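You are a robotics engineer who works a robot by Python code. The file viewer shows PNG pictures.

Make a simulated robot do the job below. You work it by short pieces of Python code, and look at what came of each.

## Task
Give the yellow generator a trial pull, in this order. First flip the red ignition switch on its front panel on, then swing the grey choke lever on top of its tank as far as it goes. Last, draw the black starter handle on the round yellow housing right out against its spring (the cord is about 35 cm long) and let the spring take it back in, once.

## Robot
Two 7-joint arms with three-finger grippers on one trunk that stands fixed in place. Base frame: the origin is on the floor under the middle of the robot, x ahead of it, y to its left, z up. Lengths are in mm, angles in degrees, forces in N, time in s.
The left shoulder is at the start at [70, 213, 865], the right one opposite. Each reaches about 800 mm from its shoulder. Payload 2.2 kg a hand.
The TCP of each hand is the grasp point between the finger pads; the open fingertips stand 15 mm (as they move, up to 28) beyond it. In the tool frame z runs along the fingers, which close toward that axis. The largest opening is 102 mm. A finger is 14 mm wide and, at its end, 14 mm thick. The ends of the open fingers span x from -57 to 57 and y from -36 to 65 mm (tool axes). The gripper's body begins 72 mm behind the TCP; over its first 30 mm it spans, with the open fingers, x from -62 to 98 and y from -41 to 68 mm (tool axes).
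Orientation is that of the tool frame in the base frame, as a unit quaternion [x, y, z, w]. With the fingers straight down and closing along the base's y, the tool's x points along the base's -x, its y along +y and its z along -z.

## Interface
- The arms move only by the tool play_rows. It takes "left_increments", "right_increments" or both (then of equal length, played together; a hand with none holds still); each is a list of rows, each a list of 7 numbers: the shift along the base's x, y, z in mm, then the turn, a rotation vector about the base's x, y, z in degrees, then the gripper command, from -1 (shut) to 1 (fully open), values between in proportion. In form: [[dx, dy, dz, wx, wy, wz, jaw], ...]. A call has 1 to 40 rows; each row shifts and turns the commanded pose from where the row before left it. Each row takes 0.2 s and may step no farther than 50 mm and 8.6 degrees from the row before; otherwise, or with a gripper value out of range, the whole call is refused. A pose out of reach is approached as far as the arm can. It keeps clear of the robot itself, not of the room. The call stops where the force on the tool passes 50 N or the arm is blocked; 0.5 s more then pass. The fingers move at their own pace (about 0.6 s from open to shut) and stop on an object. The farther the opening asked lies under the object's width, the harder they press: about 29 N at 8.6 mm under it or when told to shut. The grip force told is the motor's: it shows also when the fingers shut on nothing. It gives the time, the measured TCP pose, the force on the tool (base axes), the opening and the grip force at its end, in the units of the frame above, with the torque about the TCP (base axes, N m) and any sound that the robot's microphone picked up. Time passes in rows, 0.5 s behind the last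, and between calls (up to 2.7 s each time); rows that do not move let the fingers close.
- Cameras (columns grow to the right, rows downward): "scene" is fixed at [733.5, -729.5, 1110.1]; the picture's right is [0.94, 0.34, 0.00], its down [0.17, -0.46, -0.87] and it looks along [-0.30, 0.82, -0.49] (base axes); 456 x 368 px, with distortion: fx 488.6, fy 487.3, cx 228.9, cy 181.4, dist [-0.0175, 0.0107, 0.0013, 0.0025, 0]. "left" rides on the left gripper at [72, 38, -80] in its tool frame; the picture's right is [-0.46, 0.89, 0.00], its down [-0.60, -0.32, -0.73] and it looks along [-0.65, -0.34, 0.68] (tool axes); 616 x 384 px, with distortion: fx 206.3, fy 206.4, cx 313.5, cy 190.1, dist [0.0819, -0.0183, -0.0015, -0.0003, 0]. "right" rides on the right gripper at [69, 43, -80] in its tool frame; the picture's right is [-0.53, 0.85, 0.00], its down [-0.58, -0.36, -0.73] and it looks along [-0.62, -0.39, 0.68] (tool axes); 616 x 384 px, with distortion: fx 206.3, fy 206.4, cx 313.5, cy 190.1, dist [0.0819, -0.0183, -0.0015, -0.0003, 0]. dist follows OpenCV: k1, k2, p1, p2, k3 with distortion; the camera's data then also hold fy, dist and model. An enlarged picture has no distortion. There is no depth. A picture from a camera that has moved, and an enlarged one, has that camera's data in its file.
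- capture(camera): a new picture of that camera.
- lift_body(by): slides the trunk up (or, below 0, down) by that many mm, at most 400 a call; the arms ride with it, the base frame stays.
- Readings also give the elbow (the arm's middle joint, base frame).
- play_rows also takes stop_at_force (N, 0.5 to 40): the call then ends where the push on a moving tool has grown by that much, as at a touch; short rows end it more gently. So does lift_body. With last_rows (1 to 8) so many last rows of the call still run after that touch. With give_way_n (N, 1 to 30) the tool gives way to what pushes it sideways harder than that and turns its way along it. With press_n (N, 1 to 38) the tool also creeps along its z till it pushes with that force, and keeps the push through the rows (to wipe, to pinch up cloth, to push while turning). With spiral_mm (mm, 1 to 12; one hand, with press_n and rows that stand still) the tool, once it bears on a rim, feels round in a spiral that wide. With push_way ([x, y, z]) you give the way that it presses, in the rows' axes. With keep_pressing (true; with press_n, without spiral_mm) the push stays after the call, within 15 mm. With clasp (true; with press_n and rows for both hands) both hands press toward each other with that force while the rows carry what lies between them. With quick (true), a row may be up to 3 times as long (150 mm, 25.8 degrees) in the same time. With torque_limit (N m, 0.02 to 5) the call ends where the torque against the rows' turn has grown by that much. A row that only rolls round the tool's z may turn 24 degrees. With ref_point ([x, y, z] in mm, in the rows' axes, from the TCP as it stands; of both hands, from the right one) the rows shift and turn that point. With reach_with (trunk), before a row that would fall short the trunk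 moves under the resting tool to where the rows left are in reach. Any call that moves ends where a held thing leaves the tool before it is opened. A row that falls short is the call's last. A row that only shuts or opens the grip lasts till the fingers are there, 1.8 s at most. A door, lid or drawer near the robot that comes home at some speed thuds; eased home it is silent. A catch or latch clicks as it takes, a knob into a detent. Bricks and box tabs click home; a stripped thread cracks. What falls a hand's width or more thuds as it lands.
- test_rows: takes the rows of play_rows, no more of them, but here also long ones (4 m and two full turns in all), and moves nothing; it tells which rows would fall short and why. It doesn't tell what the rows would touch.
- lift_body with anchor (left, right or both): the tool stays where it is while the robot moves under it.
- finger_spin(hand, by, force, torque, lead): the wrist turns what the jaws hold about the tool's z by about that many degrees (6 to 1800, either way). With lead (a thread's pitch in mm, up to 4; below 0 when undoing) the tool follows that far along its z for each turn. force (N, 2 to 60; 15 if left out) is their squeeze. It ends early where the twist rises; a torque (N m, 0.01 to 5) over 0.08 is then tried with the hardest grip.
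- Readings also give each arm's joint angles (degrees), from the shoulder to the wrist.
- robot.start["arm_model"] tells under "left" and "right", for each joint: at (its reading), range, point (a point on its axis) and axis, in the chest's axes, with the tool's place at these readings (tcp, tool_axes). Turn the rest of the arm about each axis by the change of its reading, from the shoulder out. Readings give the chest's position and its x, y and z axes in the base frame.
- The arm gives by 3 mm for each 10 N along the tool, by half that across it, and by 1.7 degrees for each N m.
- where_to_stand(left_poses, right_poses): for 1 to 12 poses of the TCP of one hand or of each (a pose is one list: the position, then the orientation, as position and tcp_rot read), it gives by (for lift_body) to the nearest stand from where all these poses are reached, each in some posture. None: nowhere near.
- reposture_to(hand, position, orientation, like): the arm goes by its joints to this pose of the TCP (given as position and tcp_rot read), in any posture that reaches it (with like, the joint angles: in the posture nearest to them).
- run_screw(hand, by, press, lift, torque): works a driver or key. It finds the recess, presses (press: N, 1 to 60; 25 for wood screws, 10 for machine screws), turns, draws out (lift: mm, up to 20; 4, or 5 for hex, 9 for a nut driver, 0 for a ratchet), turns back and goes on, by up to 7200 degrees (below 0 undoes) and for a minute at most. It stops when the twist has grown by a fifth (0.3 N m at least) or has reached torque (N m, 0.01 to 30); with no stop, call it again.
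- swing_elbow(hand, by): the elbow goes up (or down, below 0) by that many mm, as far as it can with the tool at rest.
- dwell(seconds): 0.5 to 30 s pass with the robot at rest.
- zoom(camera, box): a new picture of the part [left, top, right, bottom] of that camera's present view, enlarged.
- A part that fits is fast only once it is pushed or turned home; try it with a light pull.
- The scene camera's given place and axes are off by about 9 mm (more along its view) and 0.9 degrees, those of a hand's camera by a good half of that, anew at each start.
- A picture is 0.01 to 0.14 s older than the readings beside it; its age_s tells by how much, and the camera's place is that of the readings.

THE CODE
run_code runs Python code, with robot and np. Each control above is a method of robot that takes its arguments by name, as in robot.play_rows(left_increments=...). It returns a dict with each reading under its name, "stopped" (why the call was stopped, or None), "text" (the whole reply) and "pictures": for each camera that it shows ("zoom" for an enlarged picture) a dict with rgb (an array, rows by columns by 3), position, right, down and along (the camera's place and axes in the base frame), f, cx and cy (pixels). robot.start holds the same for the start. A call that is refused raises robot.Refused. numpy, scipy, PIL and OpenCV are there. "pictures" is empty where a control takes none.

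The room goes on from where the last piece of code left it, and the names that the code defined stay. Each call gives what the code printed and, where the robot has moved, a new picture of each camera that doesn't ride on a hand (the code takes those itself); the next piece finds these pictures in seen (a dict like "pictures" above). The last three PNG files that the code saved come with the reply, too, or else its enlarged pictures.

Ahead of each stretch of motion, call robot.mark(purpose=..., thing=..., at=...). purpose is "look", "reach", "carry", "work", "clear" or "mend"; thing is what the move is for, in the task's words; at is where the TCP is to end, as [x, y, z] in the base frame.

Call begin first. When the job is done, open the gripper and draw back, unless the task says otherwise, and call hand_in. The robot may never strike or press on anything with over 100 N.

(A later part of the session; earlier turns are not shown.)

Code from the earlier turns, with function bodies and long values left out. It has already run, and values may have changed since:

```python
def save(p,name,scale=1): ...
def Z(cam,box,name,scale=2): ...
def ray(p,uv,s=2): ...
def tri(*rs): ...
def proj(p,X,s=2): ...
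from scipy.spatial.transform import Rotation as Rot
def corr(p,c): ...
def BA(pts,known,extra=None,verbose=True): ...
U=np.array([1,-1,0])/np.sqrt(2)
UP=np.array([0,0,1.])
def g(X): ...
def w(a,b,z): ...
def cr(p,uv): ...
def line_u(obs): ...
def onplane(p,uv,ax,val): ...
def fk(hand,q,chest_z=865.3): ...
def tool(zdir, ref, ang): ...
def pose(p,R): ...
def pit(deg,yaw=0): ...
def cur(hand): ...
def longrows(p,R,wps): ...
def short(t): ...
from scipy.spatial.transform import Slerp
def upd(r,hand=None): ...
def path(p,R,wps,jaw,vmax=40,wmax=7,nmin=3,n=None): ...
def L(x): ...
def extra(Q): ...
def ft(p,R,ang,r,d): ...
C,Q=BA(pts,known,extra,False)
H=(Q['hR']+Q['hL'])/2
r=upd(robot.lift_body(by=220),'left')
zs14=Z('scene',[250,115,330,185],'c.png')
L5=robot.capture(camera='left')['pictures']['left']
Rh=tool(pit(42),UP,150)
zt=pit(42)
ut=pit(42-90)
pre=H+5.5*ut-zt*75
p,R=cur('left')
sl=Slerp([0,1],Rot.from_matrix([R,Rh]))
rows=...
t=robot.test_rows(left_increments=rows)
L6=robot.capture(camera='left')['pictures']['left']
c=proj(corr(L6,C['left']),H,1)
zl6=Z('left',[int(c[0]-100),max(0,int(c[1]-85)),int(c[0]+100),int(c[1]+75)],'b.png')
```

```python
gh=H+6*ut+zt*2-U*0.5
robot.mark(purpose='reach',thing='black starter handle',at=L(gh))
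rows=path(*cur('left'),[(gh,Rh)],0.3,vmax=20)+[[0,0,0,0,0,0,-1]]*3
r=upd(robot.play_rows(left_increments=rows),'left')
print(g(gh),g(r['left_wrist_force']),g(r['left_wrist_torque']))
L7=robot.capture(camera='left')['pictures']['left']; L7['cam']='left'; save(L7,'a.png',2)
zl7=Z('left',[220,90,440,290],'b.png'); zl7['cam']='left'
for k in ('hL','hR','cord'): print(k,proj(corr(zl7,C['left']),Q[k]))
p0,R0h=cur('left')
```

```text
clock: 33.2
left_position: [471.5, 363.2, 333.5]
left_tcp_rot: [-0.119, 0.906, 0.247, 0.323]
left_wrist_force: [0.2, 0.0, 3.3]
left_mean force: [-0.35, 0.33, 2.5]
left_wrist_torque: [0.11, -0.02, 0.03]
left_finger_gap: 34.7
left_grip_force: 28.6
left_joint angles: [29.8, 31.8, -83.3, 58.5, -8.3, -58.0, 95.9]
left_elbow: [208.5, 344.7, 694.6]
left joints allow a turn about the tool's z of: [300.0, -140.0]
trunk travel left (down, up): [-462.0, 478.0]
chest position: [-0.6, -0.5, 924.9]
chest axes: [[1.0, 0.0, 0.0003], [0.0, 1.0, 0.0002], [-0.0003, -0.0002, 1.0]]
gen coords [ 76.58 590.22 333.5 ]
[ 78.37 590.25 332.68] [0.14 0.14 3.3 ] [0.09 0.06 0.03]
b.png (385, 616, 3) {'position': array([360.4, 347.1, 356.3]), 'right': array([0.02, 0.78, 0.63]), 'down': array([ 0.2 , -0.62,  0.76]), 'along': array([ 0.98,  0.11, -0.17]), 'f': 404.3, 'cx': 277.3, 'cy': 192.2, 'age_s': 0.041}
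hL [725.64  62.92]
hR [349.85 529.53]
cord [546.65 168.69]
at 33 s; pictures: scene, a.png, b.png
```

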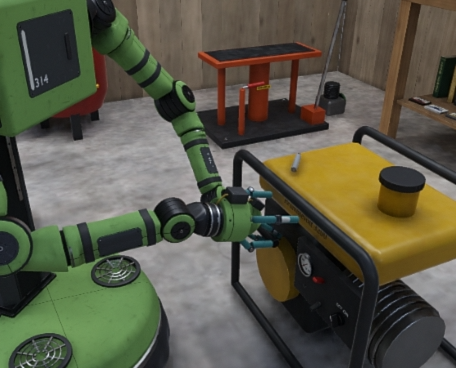

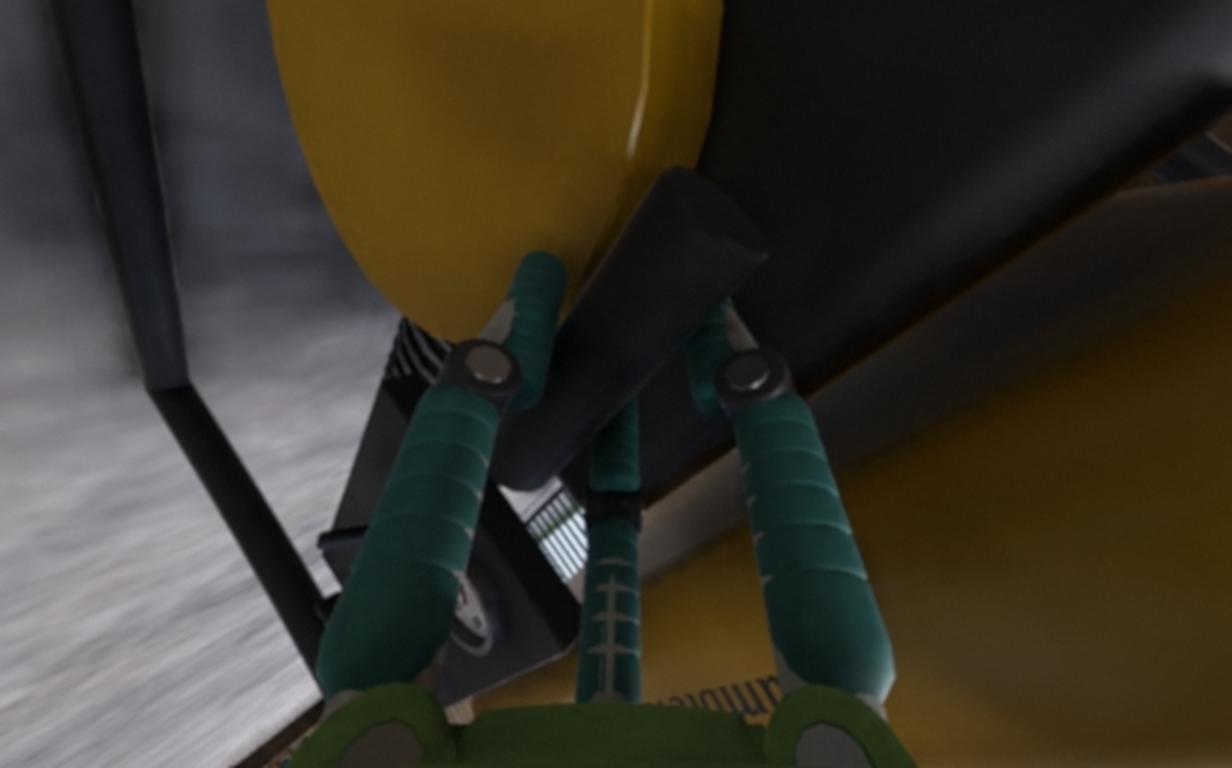

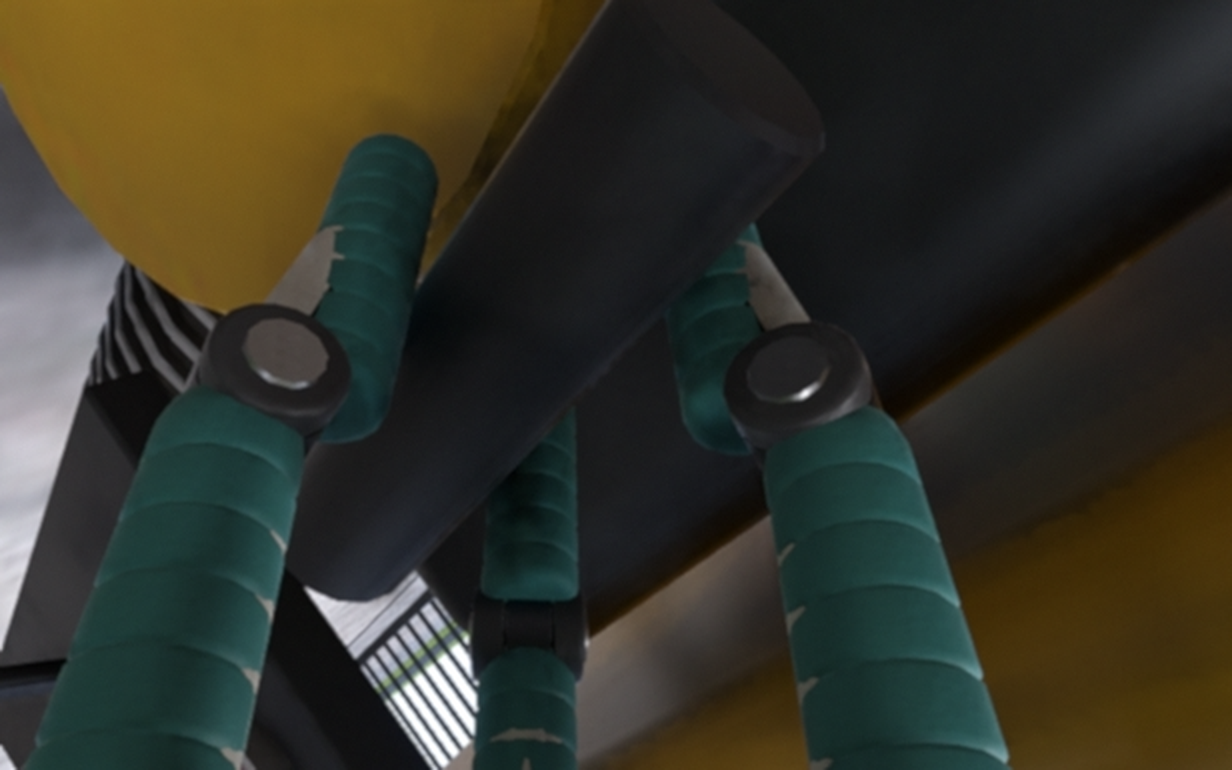

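```python
D=-pit(33.2)
robot.mark(purpose='work',thing='black starter handle',at=L(p0+D*350))
steps=[4,8,12,16,20,20,20,20,20,20,20,20,20,16,10,4]
rows=[[*map(float,D*s),0,0,0,-1] for s in steps]
t=robot.test_rows(left_increments=rows+[[*map(float,D*130),0,0,0,-1]]); print(sum(steps),t['text']); assert 'every row' in t['text']
r=upd(robot.play_rows(left_increments=rows,give_way_n=6),'left')
def rep(r):
    p,R=cur('left'); d=g(p-p0); F=np.array(r['left_wrist_force']); e=(p-p0)/np.linalg.norm(p-p0)
    print('out',np.linalg.norm(d),d,'elev',np.degrees(np.arctan2(d[2],-d[1])),'F along',F@e,'side',g(F-e*(F@e)),'rot',g(np.degrees(Rot.from_matrix(R@R0h.T).as_rotvec())))
rep(r)
L8=robot.capture(camera='left')['pictures']['left']; L8['cam']='left'; save(L8,'a.png',2)
zl8=Z('left',[220,90,440,290],'b.png'); zl8['cam']='left'
```

```text
250 every row is in reach
clock: 36.9
left_position: [337.8, 228.2, 474.5]
left_tcp_rot: [-0.122, 0.913, 0.241, 0.306]
left_wrist_force: [14.3, 19.1, -10.4]
left_wrist_torque: [0.28, -0.29, 0.0]
left_finger_gap: 34.7
left_grip_force: 29.7
left_joint angles: [21.3, 39.1, -82.1, 116.9, -11.8, -107.7, 90.9]
left_elbow: [164.8, 378.8, 693.8]
left joints allow a turn about the tool's z of: [320.0, -140.0]
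trunk travel left (down, up): [-462.0, 478.0]
chest position: [0.9, 2.0, 924.4]
chest axes: [[1.0, 0.0, -0.0019], [0.0, 1.0, -0.0021], [0.0019, 0.0021, 1.0]]
gen coords [ 77.5  400.22 474.5 ]
out 236.60450122514573 [   0.92 -190.    141.  ] elev 36.579363332050974 F along -25.176232781521254 side [-3.3  3.4  4.6] rot [-2.14  0.49  0.48]
b.png (385, 616, 3) {'position': array([228.1, 213.4, 502.1]), 'right': array([0.04, 0.79, 0.61]), 'down': array([ 0.23, -0.6 ,  0.77]), 'along': array([ 0.97,  0.11, -0.2 ]), 'f': 404.3, 'cx': 277.3, 'cy': 192.2, 'age_s': 0.026}
at 37 s; pictures: scene, a.png, b.png
```

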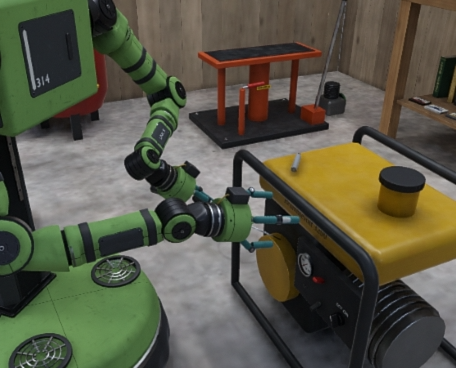

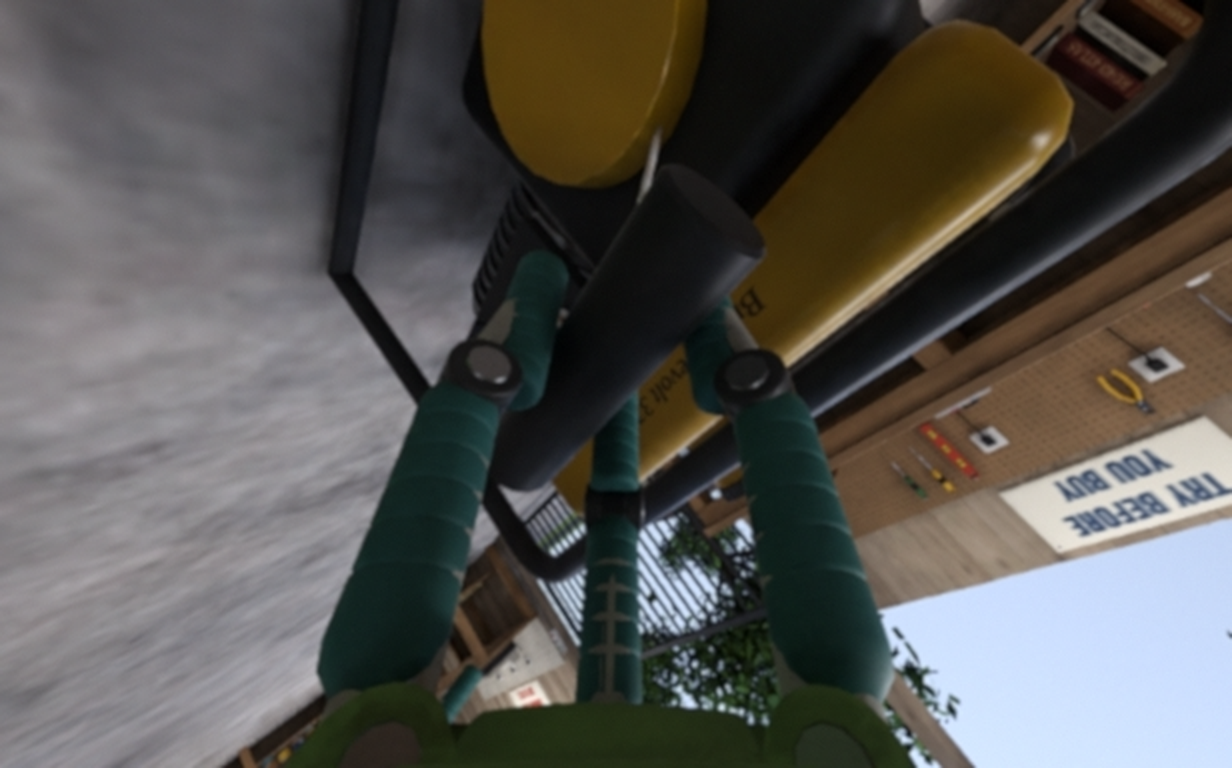

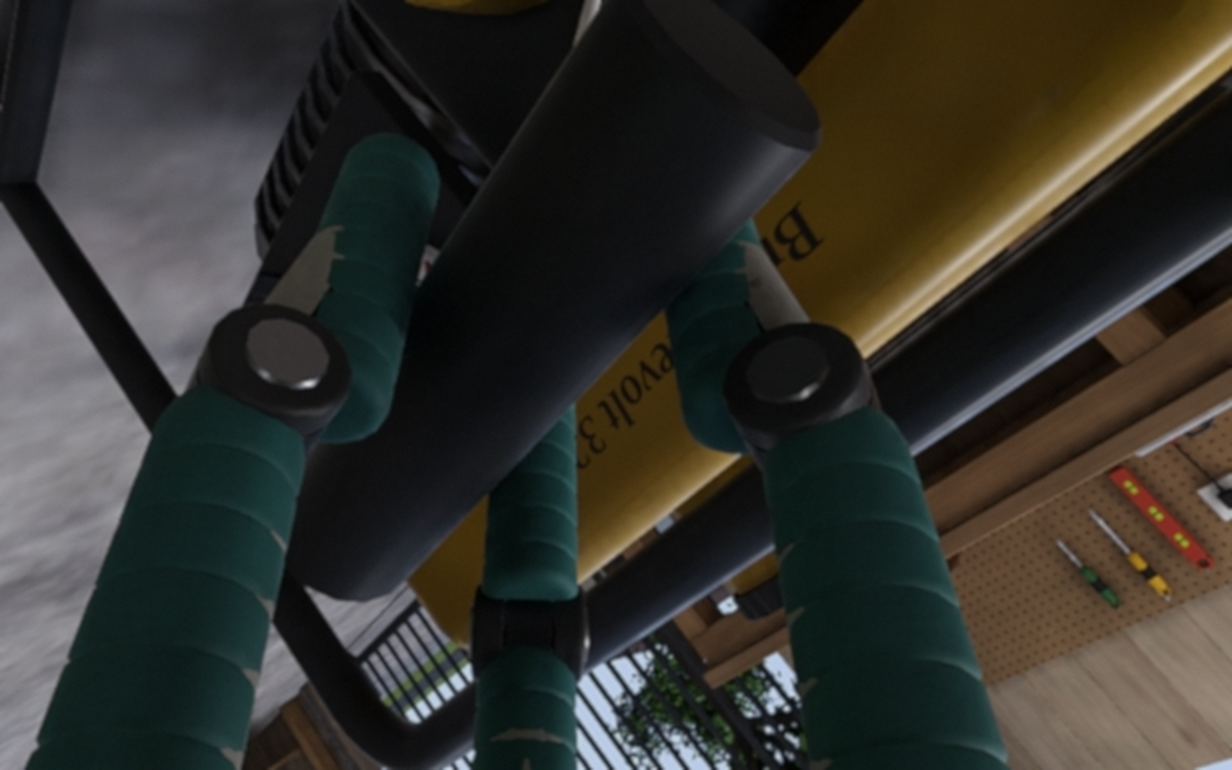

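```python
D=-pit(36.9)
steps=[3,5]+[5]*18+[4,3]+[2]*18
rows=[[*map(float,D*s),0,0,0,-1] for s in steps]
t=robot.test_rows(left_increments=rows); print(len(rows),sum(steps),t['text']); assert 'every row' in t['text']
robot.mark(purpose='work',thing='black starter handle',at=L(p0+D*350))
r=upd(robot.play_rows(left_increments=rows,stop_at_force=16),'left')
rep(r)
zl9=Z('left',[220,60,440,290],'b.png'); zl9['cam']='left'
```

```text
40 141 every row is in reach
clock: 44.6
left_position: [272.7, 165.5, 542.6]
left_tcp_rot: [-0.122, 0.912, 0.242, 0.307]
left_wrist_force: [19.9, 14.2, -21.3]
left_wrist_torque: [0.05, -0.11, 0.01]
left_finger_gap: 34.7
left_grip_force: 29.0
left_joint angles: [-25.7, 7.9, -44.5, 129.9, -59.8, -97.9, 45.4]
left_elbow: [-42.0, 236.1, 644.7]
left joints allow a turn about the tool's z of: [220.0, -100.0]
trunk travel left (down, up): [-462.0, 478.0]
chest position: [3.1, 2.2, 924.4]
chest axes: [[1.0, 0.0, -0.0035], [0.0, 1.0, -0.0024], [0.0035, 0.0024, 1.0]]
heard: thud
stopped in row 36 (left hand): the force on the tool changed by as much as was asked; the commanded pose now lies on the row's line, as far along as the tool got
gen coords [ 75.8  309.85 542.6 ]
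out 349.75640094214145 [  -0.78 -280.37  209.1 ] elev 36.71579460786803 F along -32.0717218320634 side [ 3.96 -1.6  -2.13] rot [-1.94  0.5   0.5 ]
b.png (385, 616, 3) {'position': array([162.8, 148.9, 567.7]), 'right': array([0.03, 0.79, 0.61]), 'down': array([ 0.22, -0.61,  0.76]), 'along': array([ 0.97,  0.11, -0.2 ]), 'f': 353.9, 'cx': 281.2, 'cy': 216.2, 'age_s': 0.047}
at 45 s; pictures: scene, b.png
```

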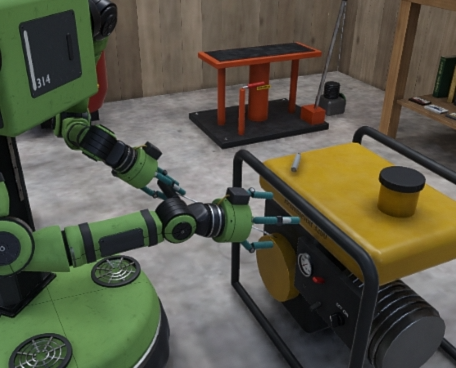

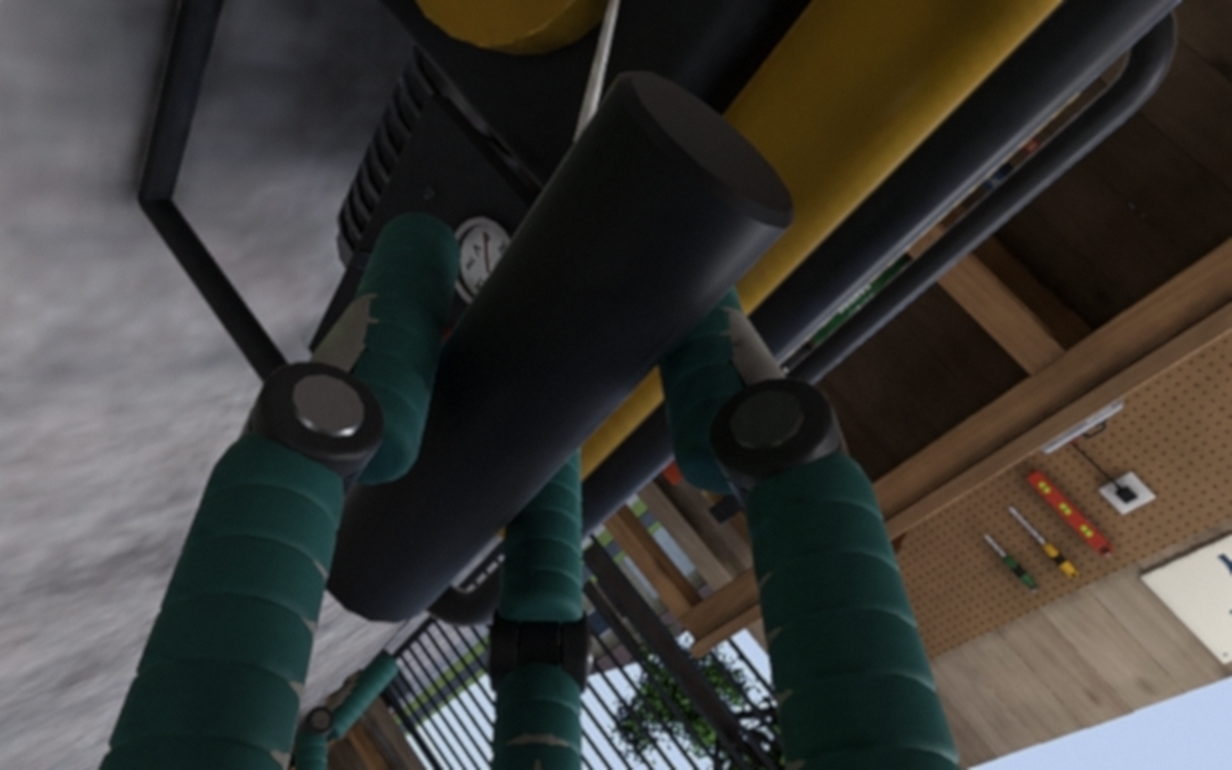

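```python
p,R=cur('left')
d=p0-p; dist=np.linalg.norm(d); e=d/dist
steps=np.array([6,12,18]+[25]*10+[20,15,11,8,5,3,2],float); steps*=(dist-1)/steps.sum()
rv=np.degrees(Rot.from_matrix(R0h@R.T).as_rotvec())*0
rows=[[*map(float,e*s),0,0,0,-1] for s in steps]
t=robot.test_rows(left_increments=rows); print(len(rows),t['text']); assert 'every row' in t['text']
robot.mark(purpose='work',thing='black starter handle',at=L(p0))
r=upd(robot.play_rows(left_increments=rows),'left')
rep(r); print(g(r['left_wrist_force']))
zl10=Z('left',[220,90,440,290],'b.png'); zl10['cam']='left'
```

```text
20 every row is in reach
clock: 49.1
left_position: [464.4, 355.9, 341.5]
left_tcp_rot: [-0.122, 0.912, 0.243, 0.308]
left_wrist_force: [5.8, 4.6, -4.0]
left_wrist_torque: [0.06, 0.22, 0.11]
left_finger_gap: 34.7
left_grip_force: 28.5
left_joint angles: [5.5, 16.8, -22.7, 63.6, -33.9, -50.1, 59.4]
left_elbow: [124.3, 290.1, 636.5]
left joints allow a turn about the tool's z of: [300.0, -140.0]
trunk travel left (down, up): [-462.0, 478.0]
chest position: [0.5, 0.5, 925.0]
chest axes: [[1.0, 0.0, -0.0007], [0.0, 1.0, -0.0005], [0.0007, 0.0005, 1.0]]
gen coords [ 76.72 580.04 341.5 ]
out 12.949903474543756 [  0.14 -10.18   8.  ] elev 38.155806538659526 F along -8.24407689291765 side [0.94 0.87 1.09] rot [-1.8   0.52  0.51]
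[ 0.85  7.35 -4.  ]
b.png (385, 616, 3) {'position': array([355.1, 342.5, 366.2]), 'right': array([0.03, 0.79, 0.61]), 'down': array([ 0.22, -0.6 ,  0.76]), 'along': array([ 0.97,  0.11, -0.2 ]), 'f': 404.3, 'cx': 277.3, 'cy': 192.2, 'age_s': 0.033}
at 49 s; pictures: scene, b.png
```

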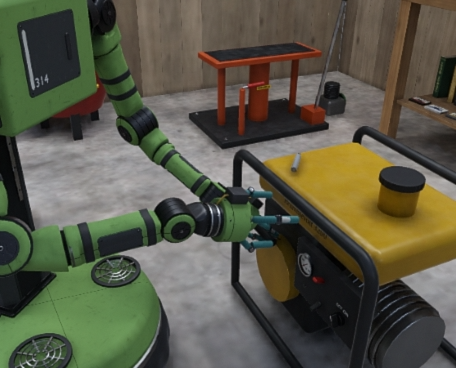

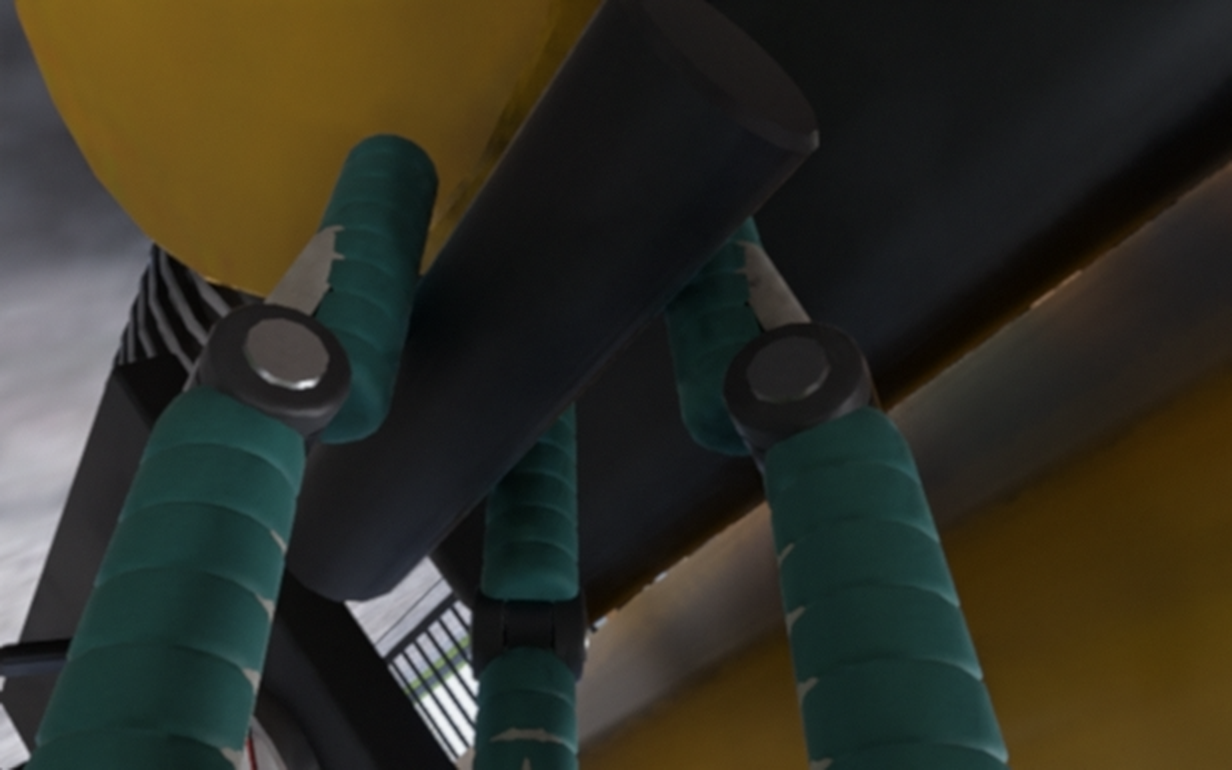

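```python
robot.mark(purpose='work',thing='black starter handle',at=L(p0))
r=upd(robot.play_rows(left_increments=[[*map(float,e*s),0,0,0,-1] for s in (4,4,3,2,1.5)]),'left'); rep(r)
p,R=cur('left')
end=p-zt*130
robot.mark(purpose='clear',thing='black starter handle',at=L(end))
r=upd(robot.play_rows(left_increments=[[0,0,0,0,0,0,0.3]]),'left')
assert r['left_finger_gap']>55
rows=path(p,R,[(end,R)],0.3,vmax=30)
for x in rows[2:]: x[6]=1.0
r=upd(robot.play_rows(left_increments=rows),'left')
L9=robot.capture(camera='left')['pictures']['left']; L9['cam']='left'; save(L9,'a.png',2)
for k in ('hL','hR','cord'): print(k,proj(corr(L9,C['left']),Q[k]))
za=Z('scene',[285,245,365,335],'b.png'); zb=Z('scene',[250,115,330,185],'c.png')
```

```text
clock: 50.3
left_position: [470.7, 362.6, 335.3]
left_tcp_rot: [-0.122, 0.912, 0.242, 0.307]
left_wrist_force: [-3.8, 1.8, 5.6]
left_wrist_torque: [0.11, -0.34, -0.08]
left_finger_gap: 34.7
left_grip_force: 28.8
left_joint angles: [7.6, 16.4, -22.7, 59.2, -34.1, -47.7, 60.2]
left_elbow: [135.3, 288.5, 641.7]
left joints allow a turn about the tool's z of: [300.0, -140.0]
trunk travel left (down, up): [-462.0, 478.0]
chest position: [-0.9, -0.6, 926.0]
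chest axes: [[1.0, 0.0, 0.0011], [0.0, 1.0, 0.0006], [-0.0011, -0.0006, 1.0]]
gen coords [ 76.44 589.23 335.3 ]
out 2.0591260281974044 [-0.14 -0.99  1.8 ] elev 61.190440564701014 F along 5.8471408913908 side [-3.56  1.4   0.49] rot [-1.94  0.5   0.5 ]
clock: 51.8
left_position: [470.5, 362.4, 335.1]
left_tcp_rot: [-0.122, 0.913, 0.241, 0.306]
left_wrist_force: [0.2, 0.0, -0.4]
left_mean force: [-0.08, 0.19, 0.13]
left_wrist_torque: [-0.01, -0.04, 0.01]
left_finger_gap: 63.7
left_grip_force: 0.0
left_joint angles: [7.4, 16.5, -22.7, 59.6, -34.1, -47.8, 60.1]
left_elbow: [132.3, 289.1, 638.6]
left joints allow a turn about the tool's z of: [300.0, -150.0]
trunk travel left (down, up): [-463.0, 477.0]
chest position: [-0.7, -0.9, 925.2]
chest axes: [[1.0, 0.0, 0.0], [0.0, 1.0, 0.0], [0.0, 0.0, 1.0]]
gen coords [ 76.44 588.95 335.1 ]
clock: 53.5
left_position: [403.2, 293.5, 421.1]
left_tcp_rot: [-0.122, 0.913, 0.241, 0.306]
left_wrist_force: [0.5, 0.4, -0.1]
left_wrist_torque: [0.02, -0.02, -0.04]
left_finger_gap: 99.6
left_grip_force: 0.0
left_joint angles: [-9.8, 17.0, -22.8, 98.3, -34.1, -70.6, 50.8]
left_elbow: [45.5, 288.5, 634.5]
left joints allow a turn about the tool's z of: [300.0, -100.0]
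trunk travel left (down, up): [-463.0, 477.0]
chest position: [-0.7, -0.9, 925.2]
chest axes: [[1.0, 0.0, 0.0], [0.0, 1.0, 0.0001], [0.0, -0.0001, 1.0]]
gen coords [ 77.57 492.64 421.1 ]
hL [679.86  76.55]
hR [571.65 263.91]
cord [634.45 157.75]
b.png (373, 456, 3) {'position': array([ 733.5, -729.5, 1110.1]), 'right': array([0.94, 0.34, 0.  ]), 'down': array([ 0.17, -0.46, -0.87]), 'along': array([-0.3 ,  0.82, -0.49]), 'f': 2015.6, 'cx': -168.1, 'cy': -263.0, 'age_s': 0.099}
c.png (373, 456, 3) {'position': array([ 733.5, -729.5, 1110.1]), 'right': array([0.94, 0.34, 0.  ]), 'down': array([ 0.17, -0.46, -0.87]), 'along': array([-0.3 ,  0.82, -0.49]), 'f': 2592.4, 'cx': -96.1, 'cy': 353.2, 'age_s': 0.099}
at 54 s; pictures: scene, a.png, b.png, c.png
```

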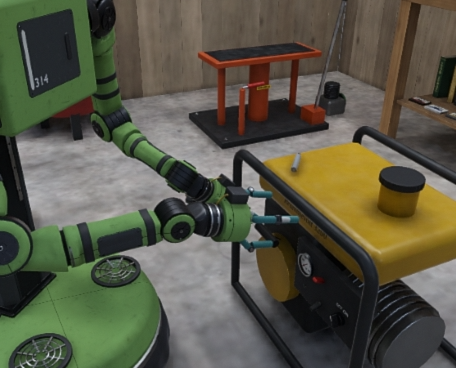

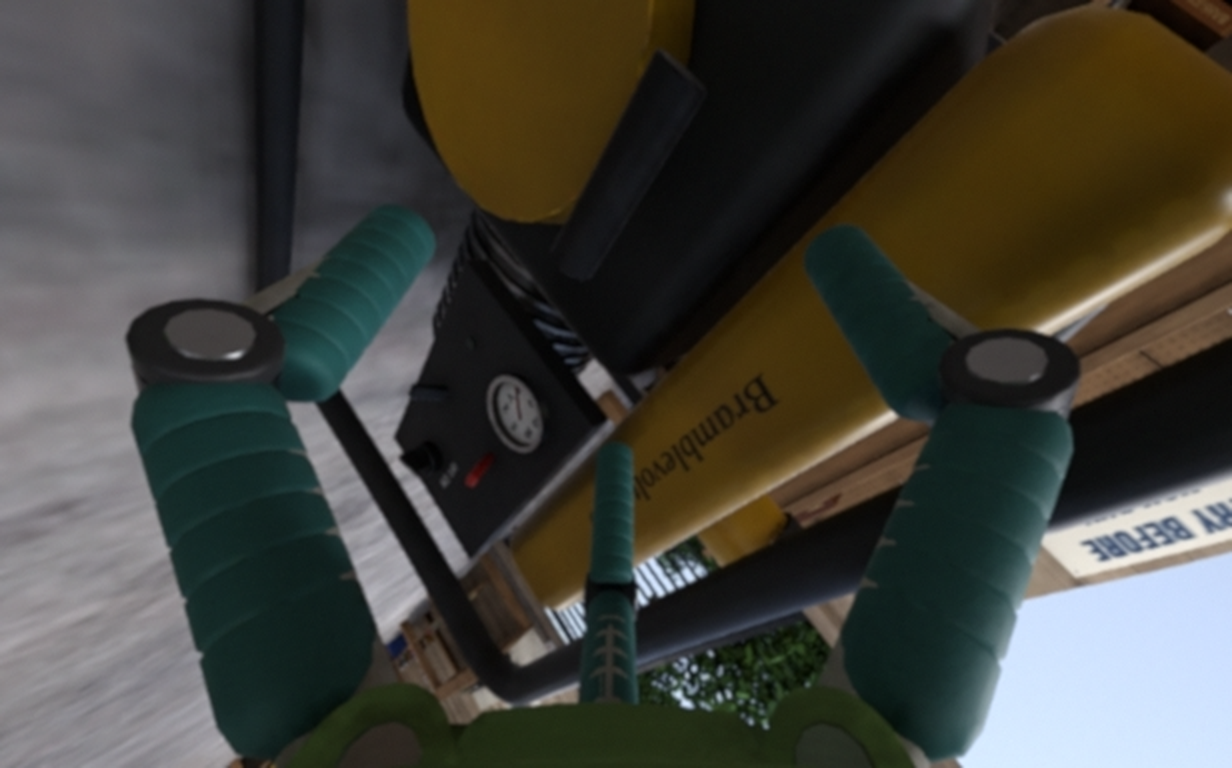

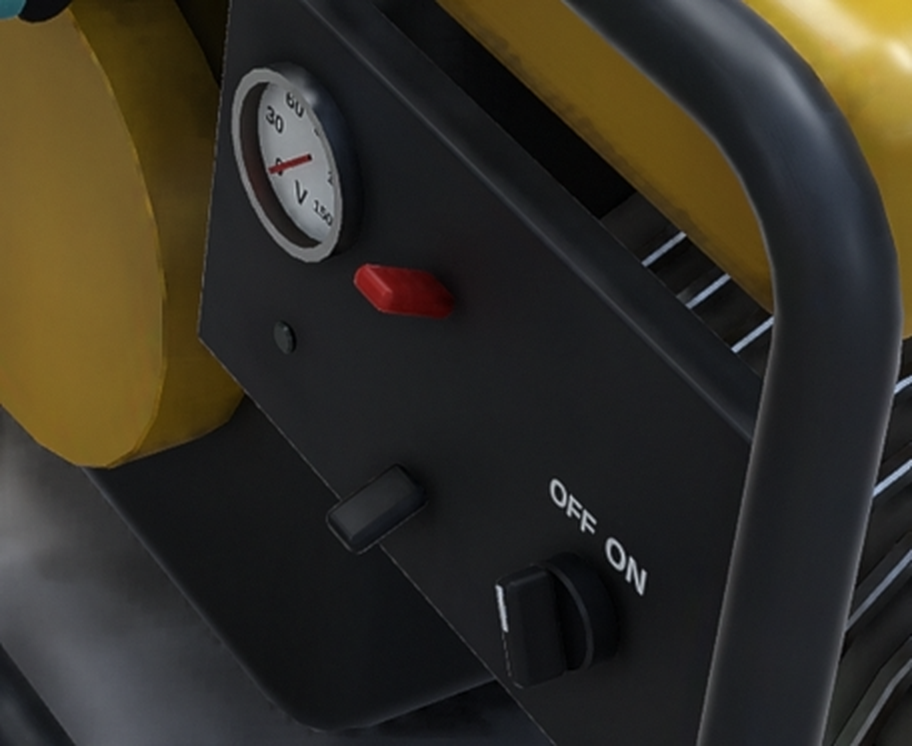

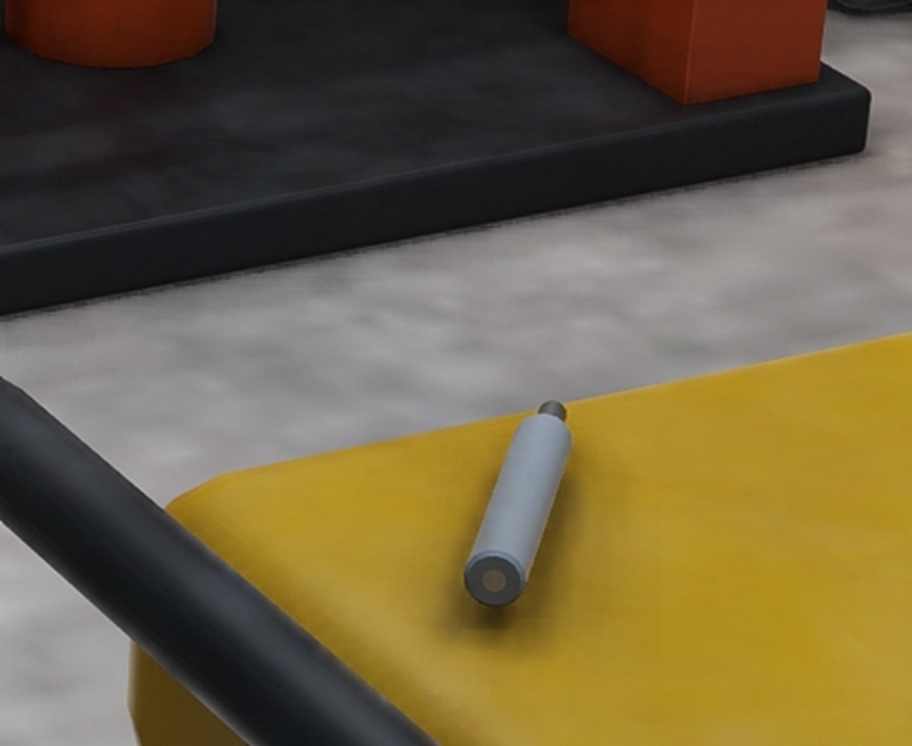

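Request:
hand_in()

```text
Handed in.
```

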